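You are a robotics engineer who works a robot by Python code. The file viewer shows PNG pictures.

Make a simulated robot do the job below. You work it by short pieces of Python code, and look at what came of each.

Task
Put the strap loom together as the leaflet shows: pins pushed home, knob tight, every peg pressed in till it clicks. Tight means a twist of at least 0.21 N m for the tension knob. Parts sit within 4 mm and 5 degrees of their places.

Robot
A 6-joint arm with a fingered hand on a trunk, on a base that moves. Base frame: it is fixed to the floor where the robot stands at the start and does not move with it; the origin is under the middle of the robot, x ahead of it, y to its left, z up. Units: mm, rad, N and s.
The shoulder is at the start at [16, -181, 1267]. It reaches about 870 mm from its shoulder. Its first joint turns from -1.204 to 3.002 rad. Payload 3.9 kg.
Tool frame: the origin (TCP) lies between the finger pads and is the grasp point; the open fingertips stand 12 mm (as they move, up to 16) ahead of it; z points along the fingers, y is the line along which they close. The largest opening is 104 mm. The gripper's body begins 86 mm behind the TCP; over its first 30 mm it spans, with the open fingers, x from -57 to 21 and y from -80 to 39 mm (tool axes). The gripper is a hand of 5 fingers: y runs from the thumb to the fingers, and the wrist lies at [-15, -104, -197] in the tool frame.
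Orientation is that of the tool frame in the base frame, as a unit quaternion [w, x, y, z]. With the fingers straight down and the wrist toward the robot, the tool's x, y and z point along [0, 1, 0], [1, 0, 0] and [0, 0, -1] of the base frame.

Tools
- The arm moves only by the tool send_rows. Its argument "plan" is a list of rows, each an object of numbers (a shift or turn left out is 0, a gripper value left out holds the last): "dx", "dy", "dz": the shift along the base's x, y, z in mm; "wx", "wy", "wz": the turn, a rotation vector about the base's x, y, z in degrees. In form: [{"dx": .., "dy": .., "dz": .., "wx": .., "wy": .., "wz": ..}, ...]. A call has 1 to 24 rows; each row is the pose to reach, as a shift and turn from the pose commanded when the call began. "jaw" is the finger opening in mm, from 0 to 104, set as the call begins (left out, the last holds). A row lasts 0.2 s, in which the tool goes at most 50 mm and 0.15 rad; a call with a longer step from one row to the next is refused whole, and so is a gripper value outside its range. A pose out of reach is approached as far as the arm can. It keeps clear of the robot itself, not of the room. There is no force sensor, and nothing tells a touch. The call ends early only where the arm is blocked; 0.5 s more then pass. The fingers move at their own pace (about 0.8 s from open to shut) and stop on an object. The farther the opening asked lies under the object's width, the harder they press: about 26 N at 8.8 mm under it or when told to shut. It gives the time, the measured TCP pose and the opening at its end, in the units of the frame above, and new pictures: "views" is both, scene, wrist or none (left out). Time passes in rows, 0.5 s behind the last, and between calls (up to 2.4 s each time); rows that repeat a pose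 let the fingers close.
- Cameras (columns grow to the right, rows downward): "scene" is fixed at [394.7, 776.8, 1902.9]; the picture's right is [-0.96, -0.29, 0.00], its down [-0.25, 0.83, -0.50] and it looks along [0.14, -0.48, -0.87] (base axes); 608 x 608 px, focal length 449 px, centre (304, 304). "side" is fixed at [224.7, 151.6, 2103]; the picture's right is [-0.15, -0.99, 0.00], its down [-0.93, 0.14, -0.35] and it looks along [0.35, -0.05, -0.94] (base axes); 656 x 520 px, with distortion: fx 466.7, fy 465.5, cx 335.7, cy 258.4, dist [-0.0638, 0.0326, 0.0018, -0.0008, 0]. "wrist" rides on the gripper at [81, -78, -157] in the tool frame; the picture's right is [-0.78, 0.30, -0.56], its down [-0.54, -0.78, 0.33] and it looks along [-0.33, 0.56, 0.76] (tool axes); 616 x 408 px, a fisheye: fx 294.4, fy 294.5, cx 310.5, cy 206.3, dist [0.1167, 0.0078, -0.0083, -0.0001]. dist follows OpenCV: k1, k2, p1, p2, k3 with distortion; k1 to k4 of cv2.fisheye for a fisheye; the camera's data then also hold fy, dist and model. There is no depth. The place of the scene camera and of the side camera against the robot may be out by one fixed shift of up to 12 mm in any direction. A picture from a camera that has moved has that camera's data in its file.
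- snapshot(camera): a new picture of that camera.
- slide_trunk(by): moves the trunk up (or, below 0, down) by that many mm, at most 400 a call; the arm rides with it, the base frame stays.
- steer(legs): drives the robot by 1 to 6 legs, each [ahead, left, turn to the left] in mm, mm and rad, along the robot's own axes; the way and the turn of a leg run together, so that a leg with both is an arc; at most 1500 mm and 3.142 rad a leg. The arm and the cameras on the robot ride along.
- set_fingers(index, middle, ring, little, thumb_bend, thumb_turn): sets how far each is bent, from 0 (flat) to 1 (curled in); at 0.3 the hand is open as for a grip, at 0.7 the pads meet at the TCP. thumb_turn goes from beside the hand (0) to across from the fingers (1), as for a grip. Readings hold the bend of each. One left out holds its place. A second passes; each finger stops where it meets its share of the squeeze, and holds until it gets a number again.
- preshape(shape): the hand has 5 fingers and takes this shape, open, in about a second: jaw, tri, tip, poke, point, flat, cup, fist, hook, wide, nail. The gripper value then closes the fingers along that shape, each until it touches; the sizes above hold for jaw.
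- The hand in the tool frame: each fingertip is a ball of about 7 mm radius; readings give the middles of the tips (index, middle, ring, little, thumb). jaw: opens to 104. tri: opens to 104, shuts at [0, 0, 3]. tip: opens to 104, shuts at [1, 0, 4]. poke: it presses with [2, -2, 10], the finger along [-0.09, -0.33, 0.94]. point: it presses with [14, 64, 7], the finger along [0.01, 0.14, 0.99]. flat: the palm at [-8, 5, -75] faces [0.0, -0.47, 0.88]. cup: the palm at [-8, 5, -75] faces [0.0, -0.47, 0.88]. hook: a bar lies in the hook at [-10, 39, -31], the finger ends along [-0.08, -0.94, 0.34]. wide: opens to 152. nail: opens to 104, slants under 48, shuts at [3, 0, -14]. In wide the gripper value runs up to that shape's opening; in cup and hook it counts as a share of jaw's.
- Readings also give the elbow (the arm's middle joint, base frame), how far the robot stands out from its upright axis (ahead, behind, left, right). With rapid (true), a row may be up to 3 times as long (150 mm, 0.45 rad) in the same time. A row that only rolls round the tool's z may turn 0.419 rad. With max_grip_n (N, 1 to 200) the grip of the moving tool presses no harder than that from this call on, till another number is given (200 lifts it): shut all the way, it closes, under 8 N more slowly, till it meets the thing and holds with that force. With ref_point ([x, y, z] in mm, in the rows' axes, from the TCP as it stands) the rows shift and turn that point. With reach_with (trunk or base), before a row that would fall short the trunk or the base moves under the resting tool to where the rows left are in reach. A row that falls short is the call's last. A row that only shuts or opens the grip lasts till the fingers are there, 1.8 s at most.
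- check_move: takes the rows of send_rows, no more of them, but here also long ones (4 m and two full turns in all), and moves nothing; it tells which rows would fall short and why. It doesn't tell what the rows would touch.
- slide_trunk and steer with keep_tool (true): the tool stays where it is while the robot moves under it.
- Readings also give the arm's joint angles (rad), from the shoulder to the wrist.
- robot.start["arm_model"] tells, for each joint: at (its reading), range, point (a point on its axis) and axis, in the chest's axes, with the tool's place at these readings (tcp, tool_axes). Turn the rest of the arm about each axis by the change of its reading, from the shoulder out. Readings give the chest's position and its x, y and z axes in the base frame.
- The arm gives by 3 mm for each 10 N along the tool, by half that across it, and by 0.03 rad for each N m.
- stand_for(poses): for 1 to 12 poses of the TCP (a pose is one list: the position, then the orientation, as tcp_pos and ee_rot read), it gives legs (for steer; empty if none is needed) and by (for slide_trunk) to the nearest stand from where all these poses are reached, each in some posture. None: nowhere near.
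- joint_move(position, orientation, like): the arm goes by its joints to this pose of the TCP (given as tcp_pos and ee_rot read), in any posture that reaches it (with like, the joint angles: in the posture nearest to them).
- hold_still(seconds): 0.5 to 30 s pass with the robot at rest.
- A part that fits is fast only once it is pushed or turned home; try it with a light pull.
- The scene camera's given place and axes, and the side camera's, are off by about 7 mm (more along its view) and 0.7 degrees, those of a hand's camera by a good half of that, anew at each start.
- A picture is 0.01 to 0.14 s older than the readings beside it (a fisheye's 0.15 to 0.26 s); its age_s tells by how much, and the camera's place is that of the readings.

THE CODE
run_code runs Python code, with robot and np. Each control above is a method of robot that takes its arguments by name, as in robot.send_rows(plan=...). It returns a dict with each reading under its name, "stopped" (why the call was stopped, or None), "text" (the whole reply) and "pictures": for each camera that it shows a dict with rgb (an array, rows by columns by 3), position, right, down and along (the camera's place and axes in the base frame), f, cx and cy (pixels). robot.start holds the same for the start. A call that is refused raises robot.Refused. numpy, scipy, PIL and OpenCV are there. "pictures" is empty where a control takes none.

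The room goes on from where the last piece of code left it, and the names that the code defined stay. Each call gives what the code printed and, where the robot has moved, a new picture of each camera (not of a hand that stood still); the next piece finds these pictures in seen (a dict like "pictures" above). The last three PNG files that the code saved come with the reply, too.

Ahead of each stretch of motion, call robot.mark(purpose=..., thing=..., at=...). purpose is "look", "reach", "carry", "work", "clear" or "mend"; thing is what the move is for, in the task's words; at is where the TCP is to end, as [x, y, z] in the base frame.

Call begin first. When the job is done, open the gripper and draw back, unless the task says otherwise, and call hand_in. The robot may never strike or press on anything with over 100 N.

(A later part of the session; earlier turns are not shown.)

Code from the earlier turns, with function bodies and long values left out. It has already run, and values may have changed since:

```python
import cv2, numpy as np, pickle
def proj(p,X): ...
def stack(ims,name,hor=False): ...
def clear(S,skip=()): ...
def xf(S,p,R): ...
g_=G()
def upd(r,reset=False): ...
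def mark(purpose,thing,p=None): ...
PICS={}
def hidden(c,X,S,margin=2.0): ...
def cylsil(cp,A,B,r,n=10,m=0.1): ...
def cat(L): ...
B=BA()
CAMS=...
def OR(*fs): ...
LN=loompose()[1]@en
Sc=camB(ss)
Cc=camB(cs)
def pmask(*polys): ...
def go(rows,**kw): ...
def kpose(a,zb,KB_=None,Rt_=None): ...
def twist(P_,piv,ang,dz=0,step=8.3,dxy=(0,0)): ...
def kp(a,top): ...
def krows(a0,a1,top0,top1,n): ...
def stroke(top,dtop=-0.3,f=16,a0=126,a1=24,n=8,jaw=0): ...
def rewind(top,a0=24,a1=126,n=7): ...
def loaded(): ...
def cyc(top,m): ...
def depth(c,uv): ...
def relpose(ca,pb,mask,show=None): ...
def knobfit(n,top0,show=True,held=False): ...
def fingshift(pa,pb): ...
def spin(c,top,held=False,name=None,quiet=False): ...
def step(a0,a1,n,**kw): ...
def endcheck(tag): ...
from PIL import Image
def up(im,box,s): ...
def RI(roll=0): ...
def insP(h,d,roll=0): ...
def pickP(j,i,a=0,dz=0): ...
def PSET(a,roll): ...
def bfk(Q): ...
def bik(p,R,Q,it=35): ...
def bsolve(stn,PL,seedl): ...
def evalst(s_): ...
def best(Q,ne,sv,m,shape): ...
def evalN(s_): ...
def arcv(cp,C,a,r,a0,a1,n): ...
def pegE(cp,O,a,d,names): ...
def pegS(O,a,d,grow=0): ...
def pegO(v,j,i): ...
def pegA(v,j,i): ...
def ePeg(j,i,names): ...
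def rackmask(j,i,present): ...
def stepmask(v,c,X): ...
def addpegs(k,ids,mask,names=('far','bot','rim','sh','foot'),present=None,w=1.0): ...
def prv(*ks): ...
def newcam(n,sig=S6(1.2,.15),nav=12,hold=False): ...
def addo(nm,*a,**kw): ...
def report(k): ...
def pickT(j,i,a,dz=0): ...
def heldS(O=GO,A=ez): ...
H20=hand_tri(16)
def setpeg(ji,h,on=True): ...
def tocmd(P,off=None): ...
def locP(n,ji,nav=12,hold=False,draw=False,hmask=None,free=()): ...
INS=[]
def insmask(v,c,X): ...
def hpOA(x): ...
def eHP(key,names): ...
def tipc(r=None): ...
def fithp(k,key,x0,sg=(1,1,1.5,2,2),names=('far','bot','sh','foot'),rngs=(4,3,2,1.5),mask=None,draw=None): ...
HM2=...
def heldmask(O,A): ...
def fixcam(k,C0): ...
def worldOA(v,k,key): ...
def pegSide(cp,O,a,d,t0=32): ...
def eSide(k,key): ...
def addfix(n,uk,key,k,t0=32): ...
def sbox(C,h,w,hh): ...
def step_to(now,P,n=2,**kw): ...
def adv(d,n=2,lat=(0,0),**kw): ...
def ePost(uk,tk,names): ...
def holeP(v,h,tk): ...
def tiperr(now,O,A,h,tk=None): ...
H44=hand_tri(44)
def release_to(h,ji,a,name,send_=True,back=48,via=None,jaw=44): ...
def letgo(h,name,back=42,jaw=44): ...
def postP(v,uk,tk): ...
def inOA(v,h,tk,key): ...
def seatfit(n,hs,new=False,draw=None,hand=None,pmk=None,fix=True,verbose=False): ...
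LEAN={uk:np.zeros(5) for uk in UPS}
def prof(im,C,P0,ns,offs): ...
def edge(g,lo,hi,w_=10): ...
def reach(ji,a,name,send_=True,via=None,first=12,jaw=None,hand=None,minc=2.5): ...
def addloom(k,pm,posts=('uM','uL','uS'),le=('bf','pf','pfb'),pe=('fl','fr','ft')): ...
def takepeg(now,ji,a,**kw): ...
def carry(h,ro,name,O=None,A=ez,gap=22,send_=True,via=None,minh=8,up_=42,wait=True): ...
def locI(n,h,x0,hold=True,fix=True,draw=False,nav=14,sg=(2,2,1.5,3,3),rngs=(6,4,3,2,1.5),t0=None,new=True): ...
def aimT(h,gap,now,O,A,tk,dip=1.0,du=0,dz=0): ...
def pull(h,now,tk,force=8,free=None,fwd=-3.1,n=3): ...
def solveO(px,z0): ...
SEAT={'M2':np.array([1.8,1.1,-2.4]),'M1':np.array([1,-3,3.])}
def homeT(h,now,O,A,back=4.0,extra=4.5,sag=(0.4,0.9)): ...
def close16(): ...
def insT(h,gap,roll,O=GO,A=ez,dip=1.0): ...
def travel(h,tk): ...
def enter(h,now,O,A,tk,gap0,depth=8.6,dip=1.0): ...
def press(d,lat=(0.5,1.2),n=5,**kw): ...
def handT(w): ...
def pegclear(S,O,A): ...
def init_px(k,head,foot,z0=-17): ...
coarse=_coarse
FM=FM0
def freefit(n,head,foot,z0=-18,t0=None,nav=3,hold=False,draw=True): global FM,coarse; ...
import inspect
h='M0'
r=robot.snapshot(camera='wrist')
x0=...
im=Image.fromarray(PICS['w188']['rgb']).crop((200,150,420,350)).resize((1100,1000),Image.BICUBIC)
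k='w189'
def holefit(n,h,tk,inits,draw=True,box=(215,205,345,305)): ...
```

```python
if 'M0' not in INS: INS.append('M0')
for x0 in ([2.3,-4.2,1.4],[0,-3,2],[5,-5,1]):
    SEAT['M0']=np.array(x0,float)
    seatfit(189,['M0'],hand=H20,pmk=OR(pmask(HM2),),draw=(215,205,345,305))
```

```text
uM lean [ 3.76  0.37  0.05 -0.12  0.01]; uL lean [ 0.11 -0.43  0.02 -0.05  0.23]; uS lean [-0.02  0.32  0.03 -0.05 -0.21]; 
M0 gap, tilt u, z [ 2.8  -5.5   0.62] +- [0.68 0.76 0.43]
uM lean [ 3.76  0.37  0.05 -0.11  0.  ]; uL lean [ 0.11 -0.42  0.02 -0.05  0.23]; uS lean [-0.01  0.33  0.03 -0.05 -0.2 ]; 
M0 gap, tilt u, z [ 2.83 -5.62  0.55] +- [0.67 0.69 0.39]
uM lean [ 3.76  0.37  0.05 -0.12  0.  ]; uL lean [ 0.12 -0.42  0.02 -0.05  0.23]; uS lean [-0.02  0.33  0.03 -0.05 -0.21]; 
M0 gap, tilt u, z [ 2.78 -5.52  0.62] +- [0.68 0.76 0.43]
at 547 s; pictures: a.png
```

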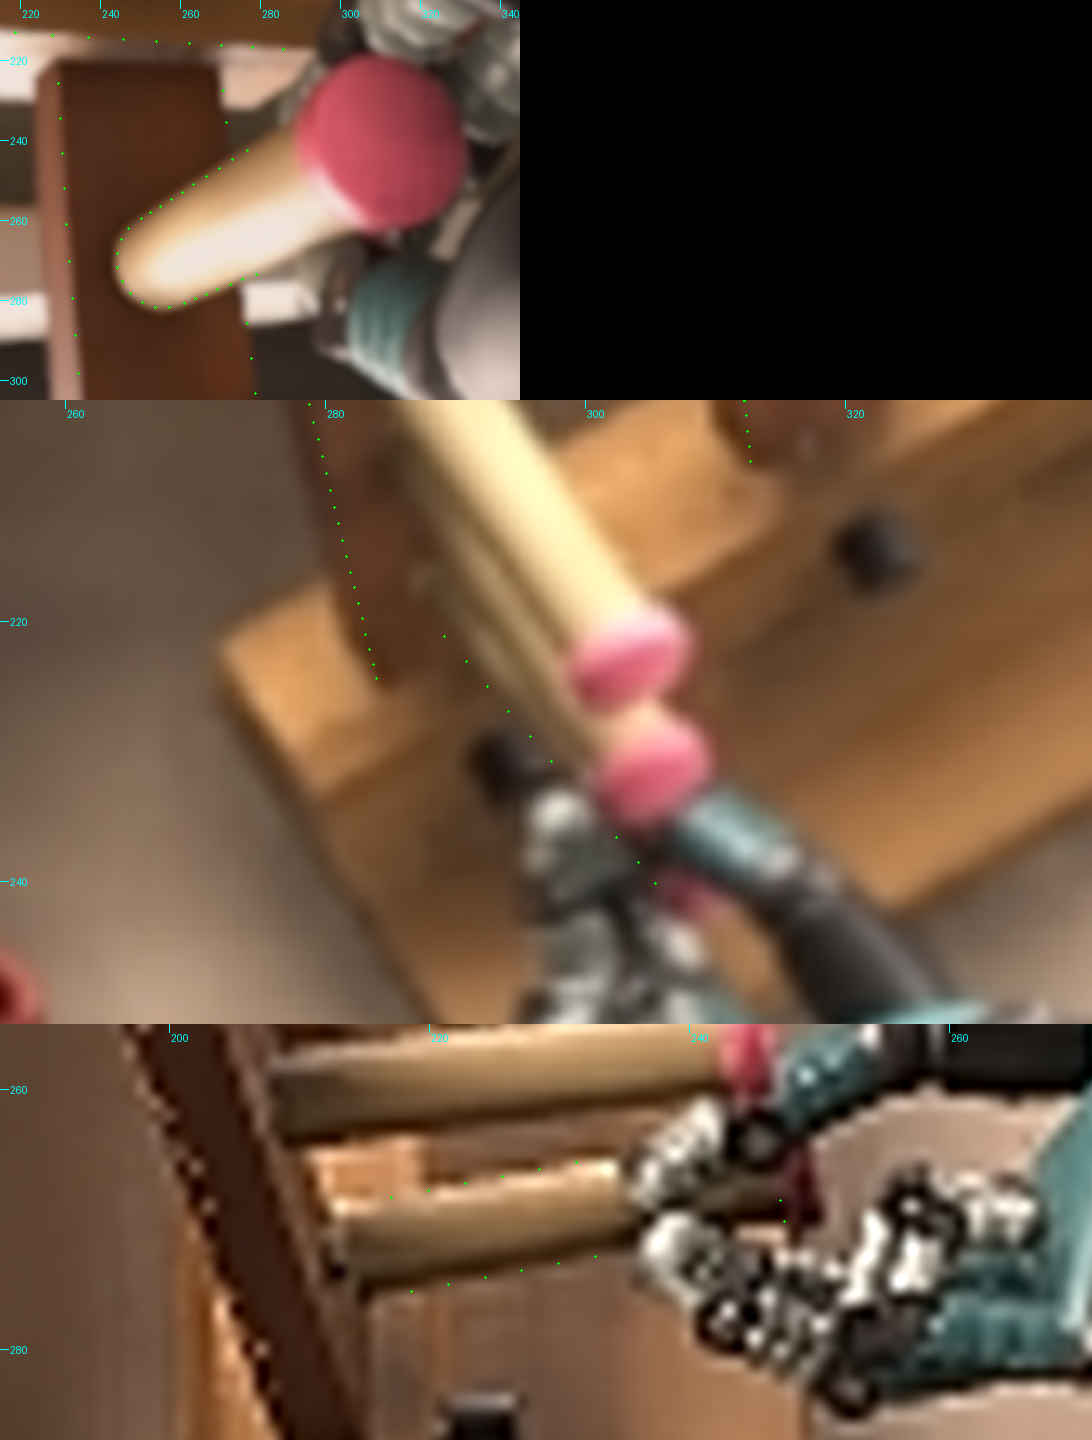

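```python
import re
for k_ in B.v:
    m=re.search(r'(1[6-8]\d)',k_)
    if m and not k_.startswith(('dw','os','oc')) and not re.match(r't\d+[LS]',k_): print(k_,np.round(B.v[k_],1))
for n in range(160,190):
    k='w%d'%n
    if k in PICS: 
        p=PICS[k]; print(k,np.round(p['tcp'][0],1),np.round(np.array(p['tips'])[[0,1,4]],1).tolist())
```

```text
t160 [4.1 0.1 0. ]
h160 [ -4.9   0.3 -16.2   0.2  -0.7]
t161 [4.4 0.2 0. ]
h161 [ -5.1   0.  -17.    0.   -0.8]
t162 [4.3 0.2 0.1]
h162 [ -4.3  -0.7 -17.1  -0.2   0.1]
t163 [-2.3  2.   0. ]
h163 [ -6.6   0.  -17.    2.1  -0.7]
t164M [-2.8 -0.3 -0.1 -0.4 -0. ]
ip164M2 [ 2.2  1.3 -2.5]
leanw165uM [-2.8 -0.3 -0.1 -0.4 -0. ]
leanw165uL [ 0.1 -0.4  0.  -0.1  0.1]
leanw165uS [ 0.3  0.1  0.  -0.  -0.2]
leanw166uM [-2.8 -0.3 -0.1 -0.4 -0. ]
leanw166uL [ 0.1 -0.4  0.  -0.1  0.1]
leanw166uS [ 0.3  0.1  0.  -0.  -0.2]
t166M [-2.8 -0.4 -0.1 -0.3 -0.1]
ip166M2 [ 1.6  1.1 -2.3]
h167 [  1.7   0.6 -17.5  -0.1   0.2]
t168 [-3.  -0.3 -0.1 -0.1 -0.2]
leanw168uL [ 0.2 -0.3  0.  -0.3  0. ]
leanw168uS [0.3 0.3 0.  0.1 0. ]
h168 [  1.7   4.2 -18.1   2.4  -4.2]
t169 [-3.1 -0.3 -0.1 -0.1 -0.1]
leanw169uL [ 0.2 -0.3  0.  -0.3  0. ]
leanw169uS [0.3 0.3 0.  0.1 0. ]
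h169 [  2.8   3.4 -18.2   1.9  -2.8]
t170 [ 3.7 -0.2 -0.1 -0.  -0.2]
leanw170uL [ 0.2 -0.3  0.  -0.3  0. ]
leanw170uS [0.3 0.3 0.  0.1 0. ]
h170 [  2.1   3.4 -18.4   2.1  -3.1]
t171 [ 4.1 -0.1 -0.1 -0.1 -0.2]
leanw171uL [ 0.2 -0.3  0.  -0.3  0. ]
leanw171uS [0.3 0.3 0.  0.1 0. ]
h171 [  1.9   3.3 -19.2   2.1  -3. ]
t172 [-1.   2.6 -0.1  0.3  0.2]
leanw172uL [ 0.2 -0.3  0.  -0.3  0. ]
leanw172uS [0.3 0.3 0.  0.1 0. ]
h172 [ 21.6  -9.9 -17.1  -7.4   2.2]
t173M [-3.2 -0.  -0.1 -0.1 -0.1]
ip173M2 [ 1.1  0.9 -1.4]
ip173M1 [ 1.7 -3.5  4.8]
t174 [-2.7  0.7 -0.   0.   0.1]
leanw174uL [ 0.2 -0.3  0.  -0.1  0.1]
leanw174uS [ 0.2  0.   0.   0.1 -0. ]
h174 [  3.    0.1 -17.4  -6.3  -1.5]
t175 [ 3.9 -0.3  0.  -0.   0. ]
leanw175uL [ 0.2 -0.3  0.  -0.1  0.1]
leanw175uS [ 0.2  0.   0.   0.1 -0. ]
h175 [ -0.6  -0.6 -18.2   1.1   0.3]
t176 [ 4.2 -0.2 -0.  -0.   0. ]
leanw176uL [ 0.2 -0.3  0.  -0.1  0.1]
leanw176uS [ 0.2  0.   0.   0.1 -0. ]
h176 [ -0.5  -1.  -18.8   1.2   0.4]
t177M [-3.1 -0.  -0.  -0.2  0.1]
ip177M2 [ 1.2  0.6 -1.1]
ip177M1 [ 0.2 -0.3 -0.6]
leanw178uM [-3.1 -0.  -0.  -0.2  0.1]
leanw178uL [ 0.2 -0.3  0.  -0.1  0.1]
leanw178uS [ 0.2  0.3  0.  -0.1 -0.2]
t179 [-3.2  0.1 -0.1 -0.  -0.1]
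leanw179uL [ 0.2 -0.3  0.  -0.1  0.1]
leanw179uS [ 0.2  0.3  0.  -0.1 -0.2]
h179 [ -3.7  -2.4 -18.4   1.3   0.8]
t180 [ 3.7 -0.2 -0.  -0.  -0.1]
leanw180uL [ 0.2 -0.3  0.  -0.1  0.1]
leanw180uS [ 0.2  0.3  0.  -0.1 -0.2]
h180 [ -3.8  -2.4 -18.3   1.5   0.5]
t181 [ 3.7  0.1 -0.   0.1 -0.1]
leanw181uL [ 0.2 -0.3  0.  -0.1  0.1]
leanw181uS [ 0.2  0.3  0.  -0.1 -0.2]
h181 [ -6.4  -6.6 -20.   -1.1   5.2]
t181M [ 3.6  0.2  0.  -0.1 -0. ]
ip181M2 [ 0.7  1.  -1.4]
ip181M1 [-0.1 -0.  -0.6]
ip181M0 [  7.4   6.2 -14.9]
t182M [ 3.4 -0.  -0.  -0.2 -0.1]
ip182M2 [ 0.7  1.  -1.4]
ip182M1 [ 0.4 -0.1 -0.5]
ip182M0 [  7.3   6.4 -13.3]
h183 [ -2.6  -1.9 -16.4   7.    2.5]
t184 [-2.1 -0.1 -0.1 -0.1 -0.2]
leanw184uL [ 0.1 -0.4 -0.  -0.1  0.1]
leanw184uS [ 0.   0.2  0.   0.1 -0. ]
h184 [ 14.6   9.8 -17.9  -3.   -4.8]
h185 [ -3.7   5.6 -18.2   7.6   2. ]
t186 [-0.1 -0.3  0.  -0.3 -0.1]
leanw186uL [ 0.1 -0.4 -0.  -0.1  0.1]
leanw186uS [ 0.   0.2  0.   0.1 -0. ]
h186 [ 24.   12.9 -16.9  -9.   -2.1]
t187 [-3.2 -0.3 -0.1 -0.1 -0.1]
leanw187uL [ 0.1 -0.4 -0.  -0.1  0.1]
leanw187uS [ 0.   0.2  0.   0.1 -0. ]
h187 [  5.5   1.7 -17.1  -7.9  -4.2]
t188 [ 3.8 -0.3 -0.   0.  -0. ]
leanw188uL [ 0.1 -0.4 -0.  -0.1  0.1]
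leanw188uS [ 0.   0.2  0.   0.1 -0. ]
h188 [  2.9   0.5 -17.9  -0.7  -0.4]
t189 [ 3.9  0.2 -0.  -0.   0. ]
leanw189uL [ 0.1 -0.4 -0.  -0.1  0.1]
leanw189uS [ 0.   0.2  0.   0.1 -0. ]
h189 [  6.4   6.  -18.6  -3.5  -1.8]
ih189 [ 2.4 -4.2  1.4]
t189M [ 3.8  0.4  0.  -0.1  0. ]
ip189M2 [ 0.7  1.  -1.4]
ip189M1 [ 0.4 -0.1 -0.5]
ip189M0 [ 2.8 -5.5  0.6]
w160 [180.6 746.4 998.1] [[7.3, 4.5, 1.6], [-7.9, 14.2, 4.1], [-1.5, -12.9, 2.1]]
w161 [181.2 749.5 999.2] [[7.8, 5.3, 1.9], [-8.8, 14.4, 3.8], [-0.3, -13.4, 2.1]]
w162 [181.6 754.9 999.2] [[7.8, 5.3, 1.9], [-8.9, 12.5, 3.4], [2.3, -13.2, 1.6]]
w163 [ 180.8  745.6 1000.5] [[8.2, 6.1, 3.6], [-13.0, 13.2, 3.0], [3.4, -11.2, 2.1]]
w164 [ 182.3  699.7 1000.6] [[8.8, 28.7, 3.8], [-9.0, 28.5, 3.9], [-0.1, -29.8, 3.2]]
w165 [376.4 521.  880.6] [[8.8, 28.7, 3.8], [-9.0, 28.5, 3.9], [-0.1, -29.8, 3.2]]
w166 [377.1 520.4 880.1] [[8.8, 28.7, 3.8], [-9.0, 28.5, 3.9], [-0.1, -29.8, 3.2]]
w167 [377.5 522.6 877.3] [[8.5, 15.3, 4.4], [-8.6, 12.6, 4.2], [0.2, -15.5, 2.2]]
w168 [179.6 727.7 946.6] [[9.5, 15.1, 4.1], [-9.2, 9.9, 3.2], [-0.6, -10.7, 1.8]]
w169 [178.6 734.4 951.4] [[7.0, 15.7, 4.3], [-10.8, 8.6, 2.4], [1.1, -10.4, 2.0]]
w170 [178.8 744.2 951.4] [[7.9, 15.6, 3.7], [-10.8, 8.6, 2.4], [-0.4, -11.0, 1.6]]
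w171 [178.5 754.7 951.1] [[8.0, 15.4, 3.2], [-10.8, 8.6, 2.4], [-2.2, -11.6, 1.4]]
w172 [176.8 747.3 946.9] [[8.1, 4.6, 1.2], [-9.8, -5.1, -4.4], [1.4, 9.0, -3.9]]
w173 [178.4 746.8 947.2] [[9.1, 30.1, 3.7], [-8.7, 29.7, 3.5], [0.2, -32.7, 3.5]]
w174 [184.  746.2 937.5] [[8.4, 10.3, 3.8], [-9.4, 12.6, 3.7], [-0.6, -14.4, 2.4]]
w175 [178.1 753.4 948.2] [[8.4, 10.3, 3.8], [-9.4, 12.6, 3.7], [0.3, -14.8, 1.9]]
w176 [178.3 754.4 946.8] [[8.4, 10.3, 3.8], [-9.4, 11.4, 4.2], [0.3, -14.8, 1.9]]
w177 [179.3 714.7 949.8] [[7.2, 29.0, 4.2], [-9.3, 29.5, 4.6], [0.0, -30.5, 2.4]]
w178 [426.  572.3 877.5] [[7.2, 29.0, 4.2], [-8.7, 29.1, 3.8], [0.0, -30.5, 2.4]]
w179 [179.6 728.1 891.8] [[9.3, 5.8, 4.5], [-8.2, 11.7, 4.2], [0.2, -15.6, 2.5]]
w180 [179.6 743.  888.3] [[9.3, 5.8, 4.5], [-8.2, 11.7, 4.2], [0.1, -15.6, 3.8]]
w181 [179.9 761.1 890.4] [[10.2, -0.2, 3.0], [-5.8, 5.7, 4.6], [0.3, 0.0, 1.3]]
w182 [180.3 747.7 890.6] [[8.3, -2.1, 3.0], [-8.5, 4.5, 3.6], [-0.3, 2.3, 0.6]]
w183 [169.2 744.4 910.8] [[8.7, 24.5, 3.8], [-9.4, 25.2, 3.9], [-0.9, -25.0, 2.3]]
w184 [169.2 744.4 910.8] [[8.7, 24.5, 3.8], [-9.4, 25.2, 3.9], [-0.9, -25.0, 2.3]]
w185 [173.  744.4 903.6] [[8.7, 24.5, 3.8], [-9.4, 25.2, 3.9], [-0.9, -25.0, 2.3]]
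w186 [173.  744.4 903.6] [[8.7, 24.5, 3.8], [-9.4, 25.2, 3.9], [-0.9, -25.0, 2.3]]
w187 [183.2 743.2 880.8] [[9.1, 14.0, 3.6], [-9.5, 10.5, 2.0], [0.1, -13.4, 3.1]]
w188 [176.9 745.7 893.8] [[9.0, 13.3, 3.4], [-9.6, 10.2, 4.1], [-0.3, -14.1, 2.1]]
w189 [177.3 758.  895.2] [[9.5, 14.2, 5.0], [-10.0, 2.8, 1.3], [-2.2, -10.7, 1.8]]
at 547 s; pictures: none, as the robot has not moved
```

```python
def crop(k,box,z): return Image.fromarray(PICS[k]['rgb']).crop(box).resize(((box[2]-box[0])*z,(box[3]-box[1])*z),Image.BICUBIC)
box=(198,245,256,285)
ims=[crop(k,box,16) for k in('c188','c189')]
W=Image.new('RGB',(ims[0].width,ims[0].height*2))
for i,m in enumerate(ims): W.paste(m,(0,i*m.height))
from PIL import ImageDraw
d=ImageDraw.Draw(W)
for j,(n,key) in enumerate(((188,None),(189,None))):
    cf=fixcam('c%d'%n,Cc)(B.v) if False else dict(Cc,cx=Cc['cx']+B.v['oc%d'%n][0],cy=Cc['cy']+B.v['oc%d'%n][1])
    for hh,gaps in(('M0',(0,2.8,5.5)),('M1',(0,))):
        for g,col in zip(gaps,('lime','yellow','red')):
            B.v['tmpk']=np.array([g,-5.5 if (n==189 and hh=='M0') else 0,0.6]); O,A=inOA(B.v,hh,'t189M','tmpk')
            for X in (arcv(cf['position'],O+A*98.4,A,9.9,-90,90,9)[0],arcv(cf['position'],O+A*6.1,A,12.3,-90,90,9)[0]):
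                uv=proj(cf,X)
                for u,v in uv:
                    x=(u+0.5-box[0])*16; y=(v+0.5-box[1])*16+j*ims[0].height; d.ellipse((x-2,y-2,x+2,y+2),fill=col)
W.save('a.png')
```

```text
at 547 s; pictures: a.png
```

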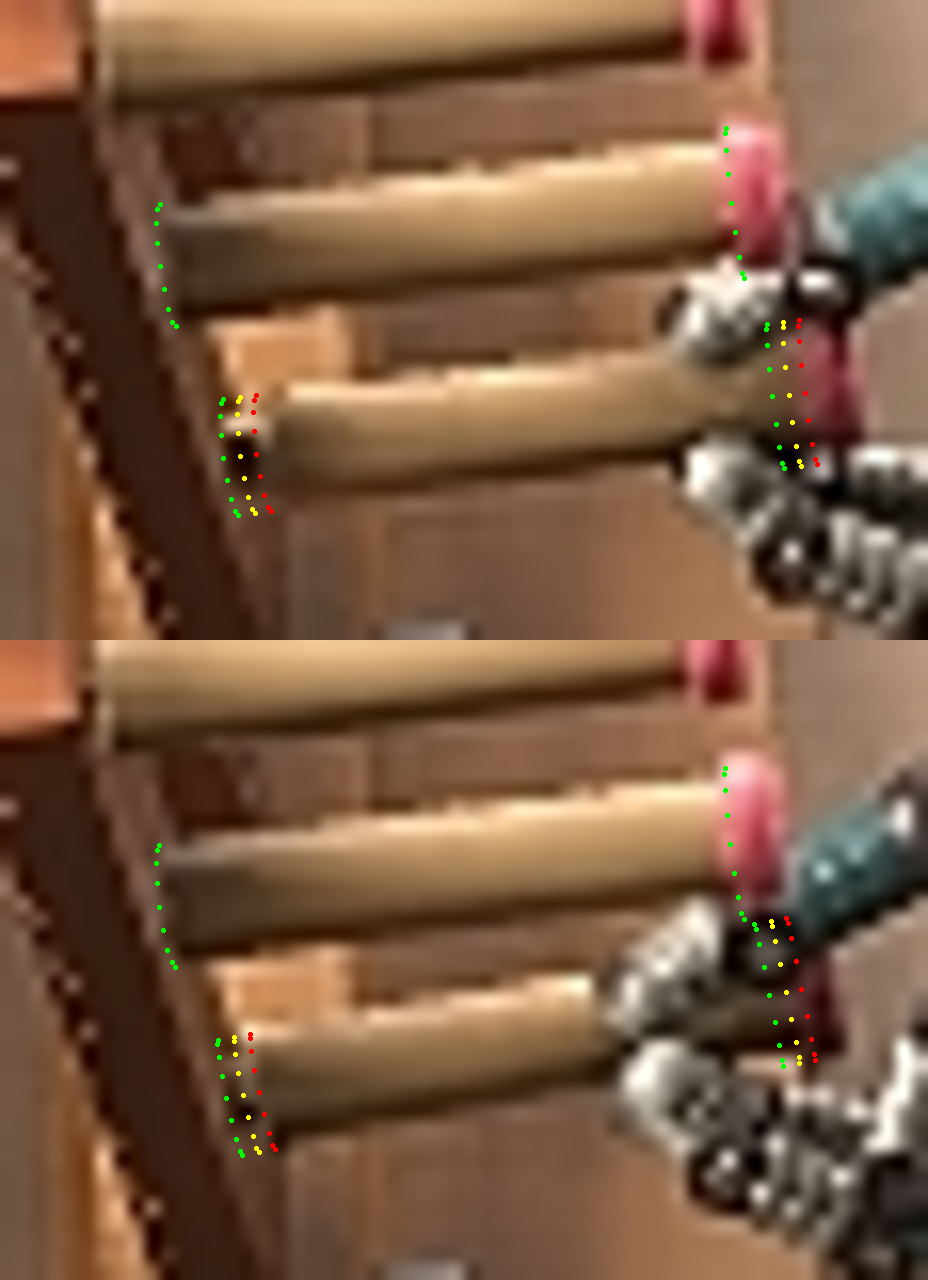

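```python
now=CAMS['w189'](B.v)['tcpc']
B.v['tmpk']=np.array([3.3,-5.5,0.6]); O,A=inOA(B.v,'M0','t189M','tmpk'); Ot,At=now[1].T@(O-now[0]),now[1].T@A
print('head',Ot.round(1),'at tips',(Ot+At*(3.5-Ot[2])/At[2]).round(1),np.degrees(At[:2]).round(1))
O1,A1=inOA(B.v,'M1','t189M','ip189M1')
for dx,dz in((0,0),(9,0),(9,-6),(0,-6),(0,6)):
    p=now[0]+now[1]@np.array([dx,0,dz]); print(dx,dz,pegclear(xf(H20,p,now[1]),O1,A1),pegclear(xf(H44,p,now[1]),O1,A1),clear(xf(H44,p,now[1]),()))
print(now[1].round(2))
print(robot.start['text'][:200])
```

```text
head [ 11.8  -2.5 -26.5] at tips [ 9.  -1.4  3.5] [-5.3  2. ]
0 0 (11.6, 25) (8.2, 29) (4.9, 'ihM1', 25)
9 0 (18.0, 25) (16.4, 29) (11.9, 'ihM1', 25)
9 -6 (21.5, 25) (16.9, 31) (14.1, 'ihM1', 29)
0 -6 (14.8, 29) (8.7, 31) (5.8, 'ihM1', 29)
0 6 (8.2, 25) (6.2, 25) (1.5, 'ihM1', 25)
[[ 0.87 -0.5  -0.01]
 [-0.01 -0.02  1.  ]
 [-0.5  -0.87 -0.02]]
time: 0.0
tcp_pos: [489.2, -278.2, 1064.4]
ee_rot: [-0.001, 0.707, 0.707, 0.0]
opening: 103.8
shape: jaw
bend: [0.3, 0.3, 0.3, 0.3, 0.3, 0.97]
fingertips: [[6.0, 58.4, 2.9], [-11.2, 58.9, 4.6], [-28.2
at 547 s; pictures: none, as the robot has not moved
```

```python
INS.remove('M0')
p,R=g_.cmd; T=(p+R@np.array([9,-1.4,-5]),R)
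mark('mend','peg 3',T[0])
r=go([T],jaw=28,max_grip_n=200)
print(np.round(r['fingertips'],1)[[0,1,4]].tolist(),r['bend'])
INS.append('M0'); SEAT['M0']=np.array([3.5,-5.5,0.6]); LEAN['uM'][0]=2
now=seatfit(190,['M0'],new=True,hand=H20,pmk=pmask(HM2),draw=(200,190,400,330))
INS.remove('M0')
```

```text
t=548.3 tcp=[186.3 754.6 892.8] err=[-1.3  1.1 -1.2] [-0.02  0.11  0.07]deg open=28.1 q=[ 0.77  0.02  0.73 -0.1  -0.48 -2.37] stop=None
[[9.9, 22.2, 3.1], [-8.6, 21.2, 3.6], [0.1, -22.4, 3.3]] [0.58, 0.59, 0.96, 0.96, 0.59, 1.0]
uM lean [-3.12 -0.25 -0.03 -0.02  0.01]; uL lean [ 0.18 -0.31  0.01 -0.06  0.13]; uS lean [ 0.16  0.28  0.02 -0.02 -0.13]; 
M0 gap, tilt u, z [ 3.22 -2.52  4.31] +- [0.56 0.76 0.57]
at 548 s; pictures: scene, wrist, side, a.png
```

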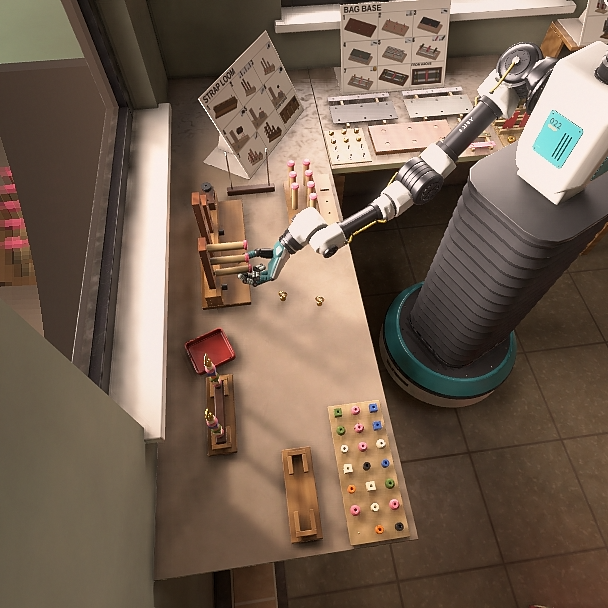

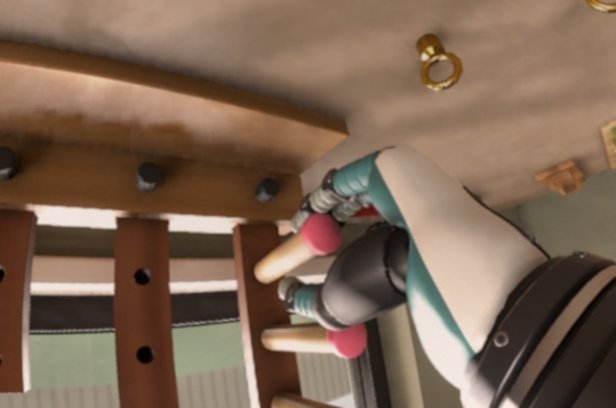

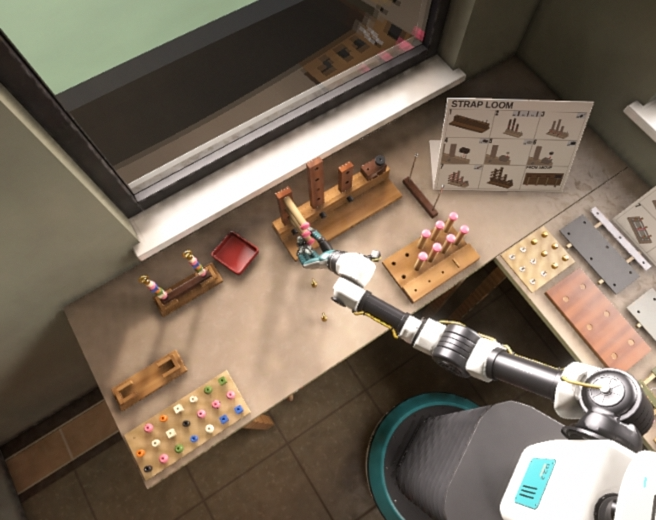

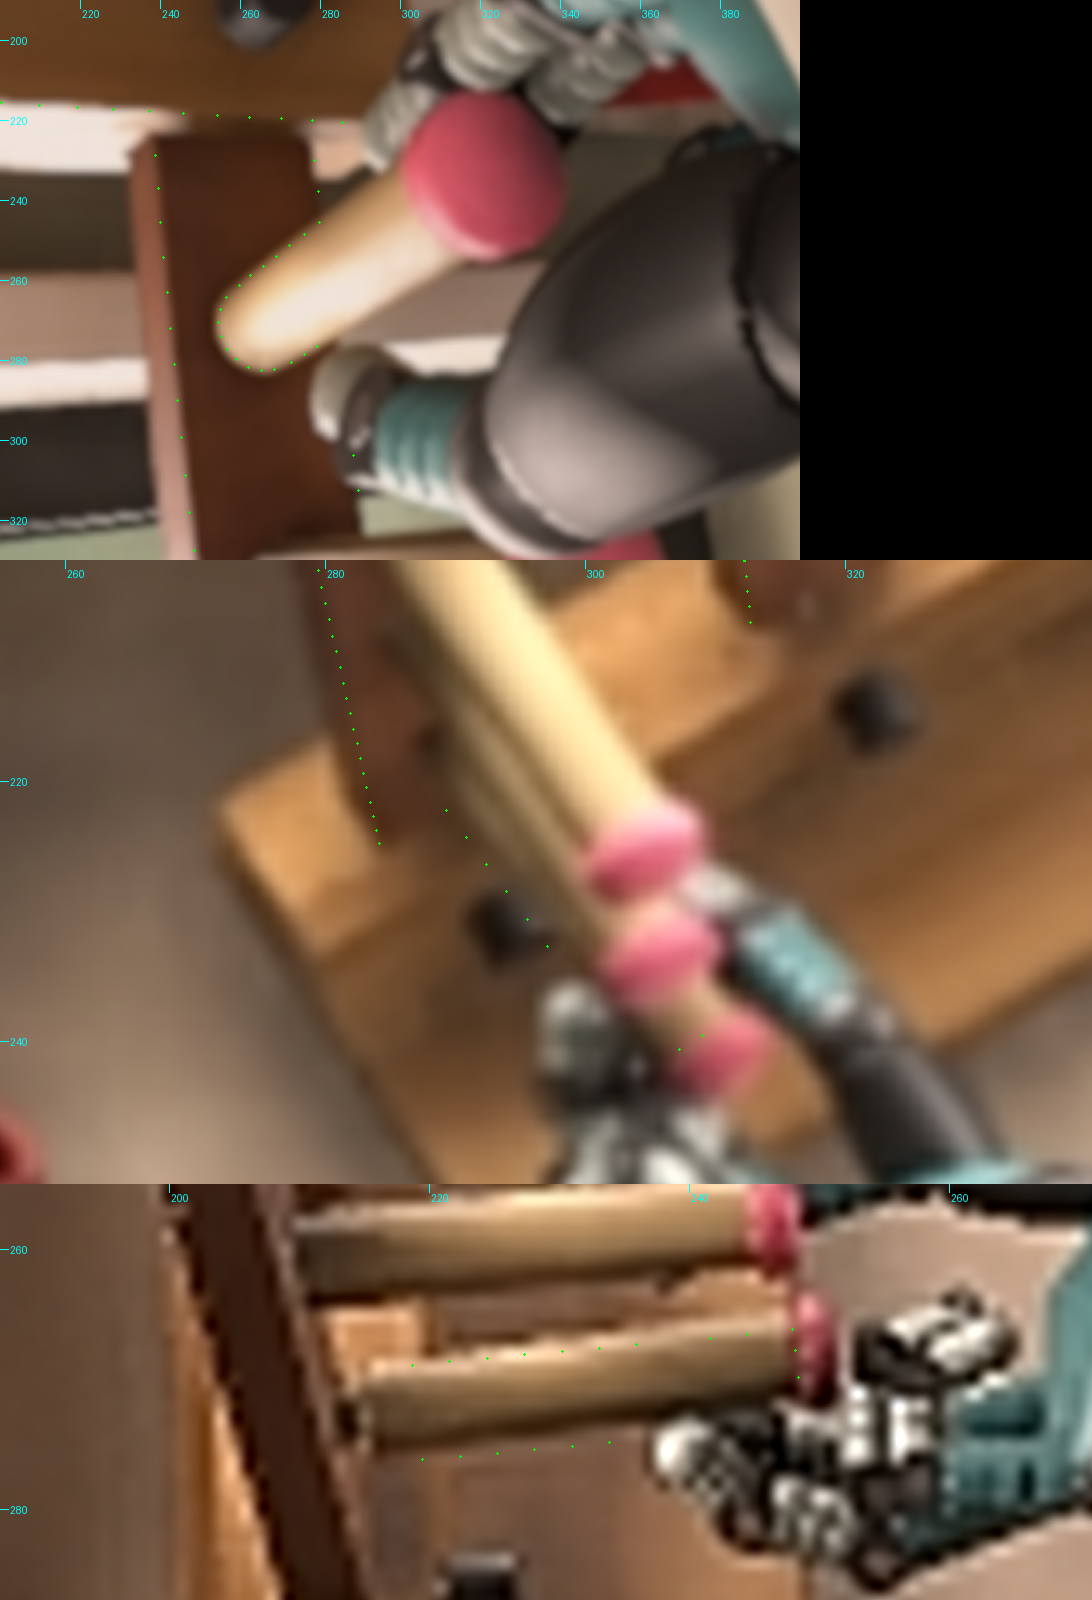

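```python
def holefit3(n,h,tk,inits,draw=True,box=(215,195,365,305),hand=None):
    k='w%d'%n; key='ih%d'%n; res=[]; hand=H20 if hand is None else hand
    eI=lambda v,c:cat(pegE(c['position'],*inOA(v,h,tk,key),v['pg'],('FAR','bot','SH','FOOT')))
    armS=np.vstack([xf(hand,*CAMS[k](B.v)['tcpc']),g_.stn.arm(g_.q)]); hm_=lambda v,c,X:hidden(c,X,armS,3)
    def eJ(v,c):
        O,A=inOA(v,h,tk,key); d=v['pg']; cp=c['position']
        return cat(cylsil(cp,O+A*12,O+A*92,d[2],12,0.04)+[arcv(cp,O+A*d[1],A,d[0],-55,55,5),arcv(cp,O+A*d[3],A,d[2],-55,55,4)])
    B.par(key,inits[0],[8,15,15])
    names=[addo(k+'I',CAMS[k],eI,pmask(*FM))]
    for pre,C0 in(('s',Sc),('c',Cc)):
        q=pre+str(n); cf=(lambda q,C0:lambda v:dict({a:b for a,b in C0.items() if not a.startswith(('img','rgb','g'))},rgb=PICS[q]['rgb'],cx=C0['cx']+v['o'+q][0],cy=C0['cy']+v['o'+q][1]))(q,C0)
        names.append(addo(q+'I',cf,eJ,OR(hm_,insmask),w=0.4 if pre=='s' else 1))
    for x0 in inits:
        B.par(key,x0,[8,15,15]); B.m[key][:]=0
        B.solve([key],only=names,rngs=(3,2,1.5),verbose=False)
        sc=sum((1/(1+(o['r']/0.6)**2)).sum() for o in B.obs if o['name'] in names); res.append((sc,B.v[key].copy()))
    res.sort(key=lambda t:-t[0])
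    for s,v in res[:4]: print(round(s,1),v.round(2))
    B.v[key]=res[0][1]; B.solve([key],only=names,rngs=(1.5,),verbose=False)
    now=CAMS[k](B.v)['tcpc']; O,A=inOA(B.v,h,tk,key); Ot,At=now[1].T@(O-now[0]),now[1].T@A
    print('in tool: head',Ot.round(1),'at tips',(Ot+At*(3.5-Ot[2])/At[2]).round(1),np.degrees(At[:2]).round(1))
    if draw: stack([B.draw([k+'I'],box,6),B.draw(['c%dI'%n],sbox(Cc,h,42,16),13)],'a.png')
    return now,Ot,At
now,O,A=holefit3(190,'M0','t190M',[(g,a,b) for g in(3,5.5) for a in(-6,-4,-2) for b in(1,3,5)])
```

```text
41.0 [ 3.66 -4.95  3.02]
40.7 [ 3.64 -4.94  3.03]
39.3 [ 3.81 -4.93  2.78]
39.1 [ 3.65 -4.95  3.1 ]
in tool: head [  6.1   7.7 -25.8] at tips [2.4 6.7 3.5] [-7.1 -1.9]
at 548 s; pictures: a.png
```

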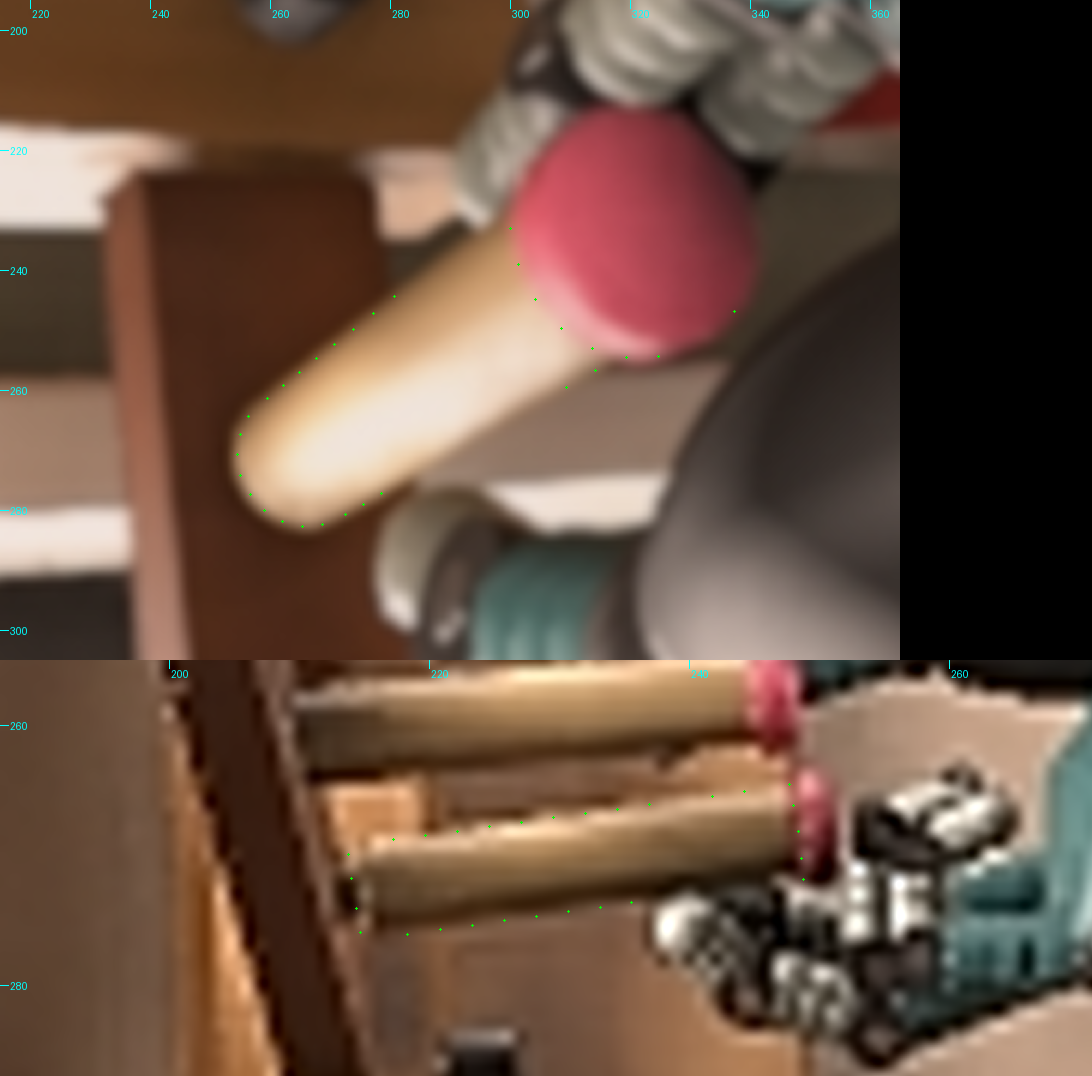

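```python
def sf(**kw):
    r=robot.set_fingers(**kw); upd(r); print('t=%.1f'%r['time'],np.round(r['fingertips'],1)[[0,1,4]].tolist(),r['bend'],r['opening'],r['stopped']); return r
mark('mend','peg 3')
r=sf(index=0.665,middle=0.665,thumb_bend=0.8)
print(r['text'][:600])
now,O,A,e=locI(191,'M0',np.r_[3,0,-26,-7,0],t0=(-3,0,0),draw=True,hold=True)
```

```text
t=550.2 [[4.0, 25.0, 6.4], [-12.1, 14.6, 5.4], [3.6, -3.9, 1.3]] [0.54, 0.63, 0.95, 0.96, 0.74, 1.0] 14.2 None
time: 550.2
tcp_pos: [764.1, 142.0, 892.9]
ee_rot: [0.668, -0.481, 0.527, -0.21]
opening: 14.2
shape: fingers
bend: [0.54, 0.63, 0.95, 0.96, 0.74, 1.0]
fingertips: [[4.0, 25.0, 6.4], [-12.1, 14.6, 5.4], [-24.2, -6.8, -55.8], [-35.7, -9.4, -61.6], [3.6, -3.9, 1.3]]
joint angles: [0.771, 0.024, 0.0, 0.721, -0.103, -0.471, -2.365]
elbow: [361.0, -164.2, 1048.5]
trunk travel left (down, up): [-373.0, 84.0]
robot x, y, heading: [47.1, -242.5, 0.883]
stands out: [779.0, 324.0, 295.0, 324.0]
chest position: [34.4, -266.2, 1270.2]
chest axes: [[0.635, 0.7722, -0.0215], [-0.7723, 0.6352, 0.0019], [0.01
hand camera alone: tenon - hole u -0.28 z -1.19  shoulder gap 4.29  axis deg (u,z) [-3.62  2.87]
w191T:28/0.10 w191U:0/-1.00 w191H:25/0.50 s191H:12/1.06 c191H:33/0.33
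in hand [  3.68   8.52 -25.56  -5.21  -1.73] lean [-1.84  1.41 -0.05  0.1   0.07] off [-3.93  1.83 -0.35] tips [[4.0, 25.0], [-12.1, 14.6], [3.6, -3.9]]
tenon - hole u -0.60 z -1.26  shoulder gap 3.38  axis deg (u,z) [-3.5   2.55]
at 551 s; pictures: scene, wrist, side, a.png
```

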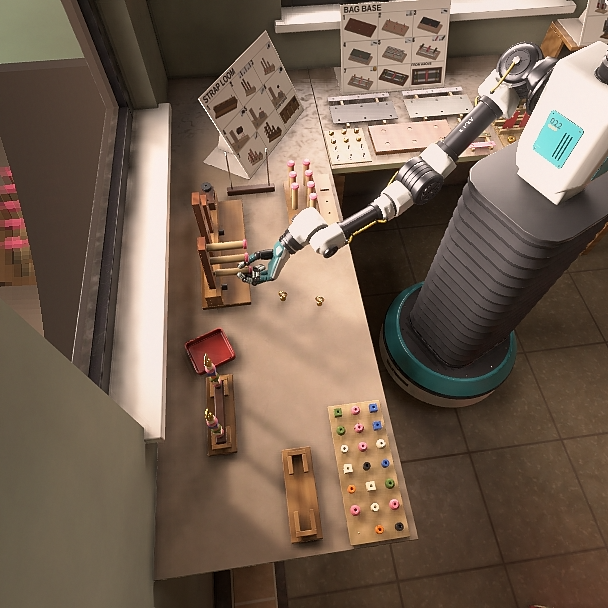

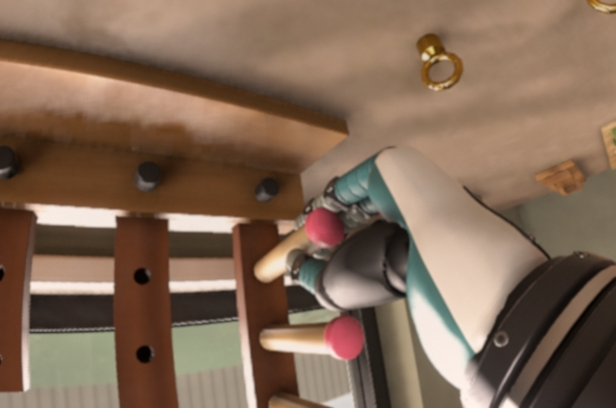

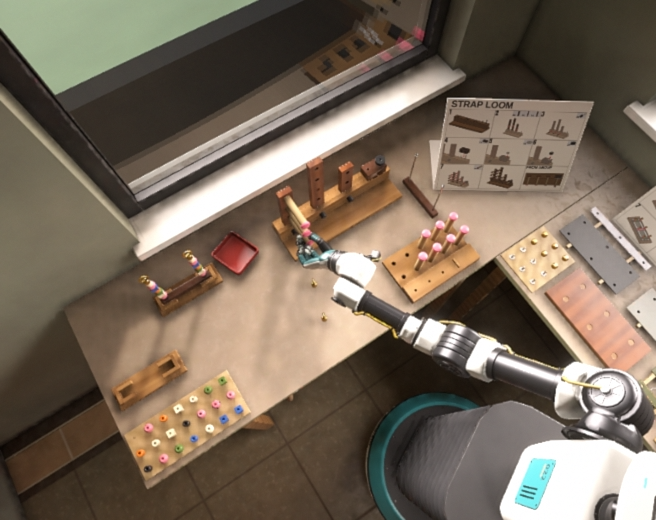

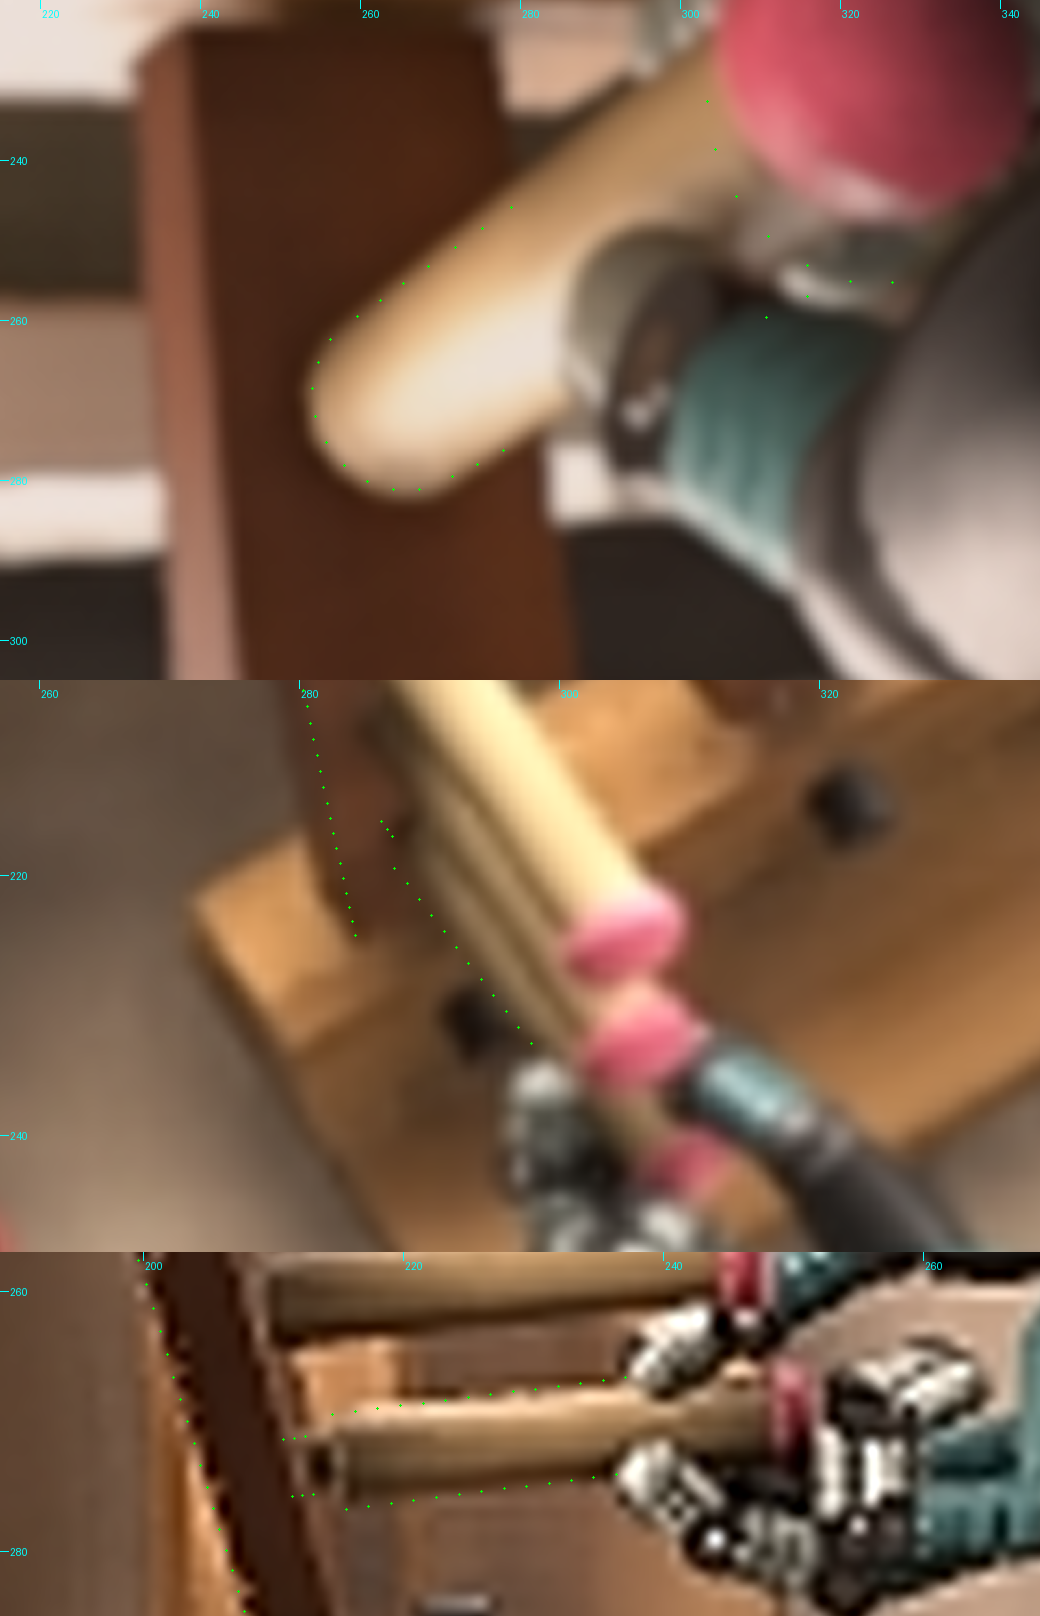

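```python
now=CAMS['w191'](B.v)['tcpc']
B.v['tmp']=np.array([3.8,0,0,0,0.]); H,Nn=holeP(B.v,'M0','tmp')
g=now[0]+now[1]@np.array([0.5,0.5,3.5]); d=(H-g)@Nn; sh=H-Nn*d-g
print('shift',sh.round(1),(now[1].T@sh).round(1),'d',d)
T=(g_.cmd[0]+sh,g_.cmd[1]); mark('mend','peg 3',T[0])
r=go([T],jaw=24); print(r['shape'],np.round(r['fingertips'],1)[[0,1,4]].tolist())
```

```text
shift [-7.4 -0.1  0.4] [-6.6  3.4 -0. ] d 74.24326715802836
t=552.2 tcp=[179.4 756.2 893.3] err=[-0.8  2.7 -1.1] [ 0.    0.04 -0.01]deg open=24.6 q=[ 0.78  0.01  0.7  -0.13 -0.47 -2.35] stop=None
tri [[8.9, 17.4, 3.8], [-9.5, 18.9, 3.7], [1.1, -20.8, 3.3]]
at 552 s; pictures: scene, wrist, side
```

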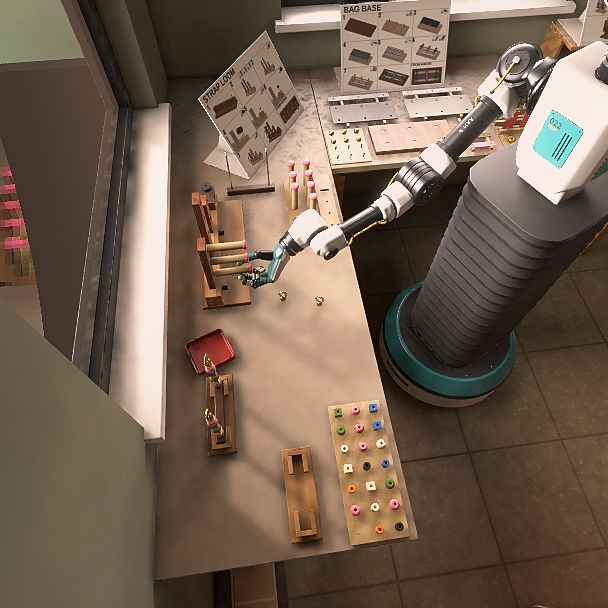

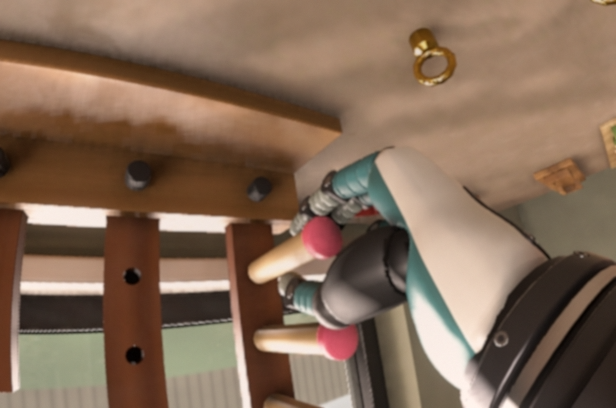

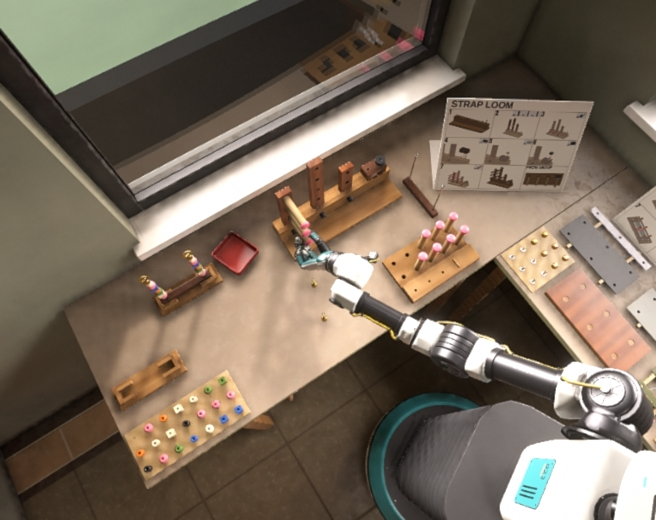

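```python
INS.append('M0'); SEAT['M0']=np.array([4.5,-1,2.]); 
now=seatfit(192,['M0'],new=True,hand=H20,pmk=pmask(HM2))
INS.remove('M0')
now,O,A=holefit3(192,'M0','t192M',[(g,a,b) for g in(3,5.5) for a in(-3,-1,1) for b in(0,2,4)])
```

```text
uM lean [-1.75 -0.63 -0.04 -0.09 -0.15]; uL lean [ 0.13 -0.45  0.03 -0.03  0.32]; uS lean [ 0.01  0.31  0.02  0.03 -0.11]; 
M0 gap, tilt u, z [2.64 7.54 5.68] +- [0.48 0.86 0.54]
38.8 [ 4.81 -3.47  0.11]
38.4 [ 5.49 -3.07  0.25]
36.6 [ 5.69 -2.58  0.45]
34.0 [ 6.45 -4.88  3.12]
in tool: head [  7.2   0.5 -27.8] at tips [4.9 0.6 3.5] [-4.2  0.3]
at 552 s; pictures: a.png
```

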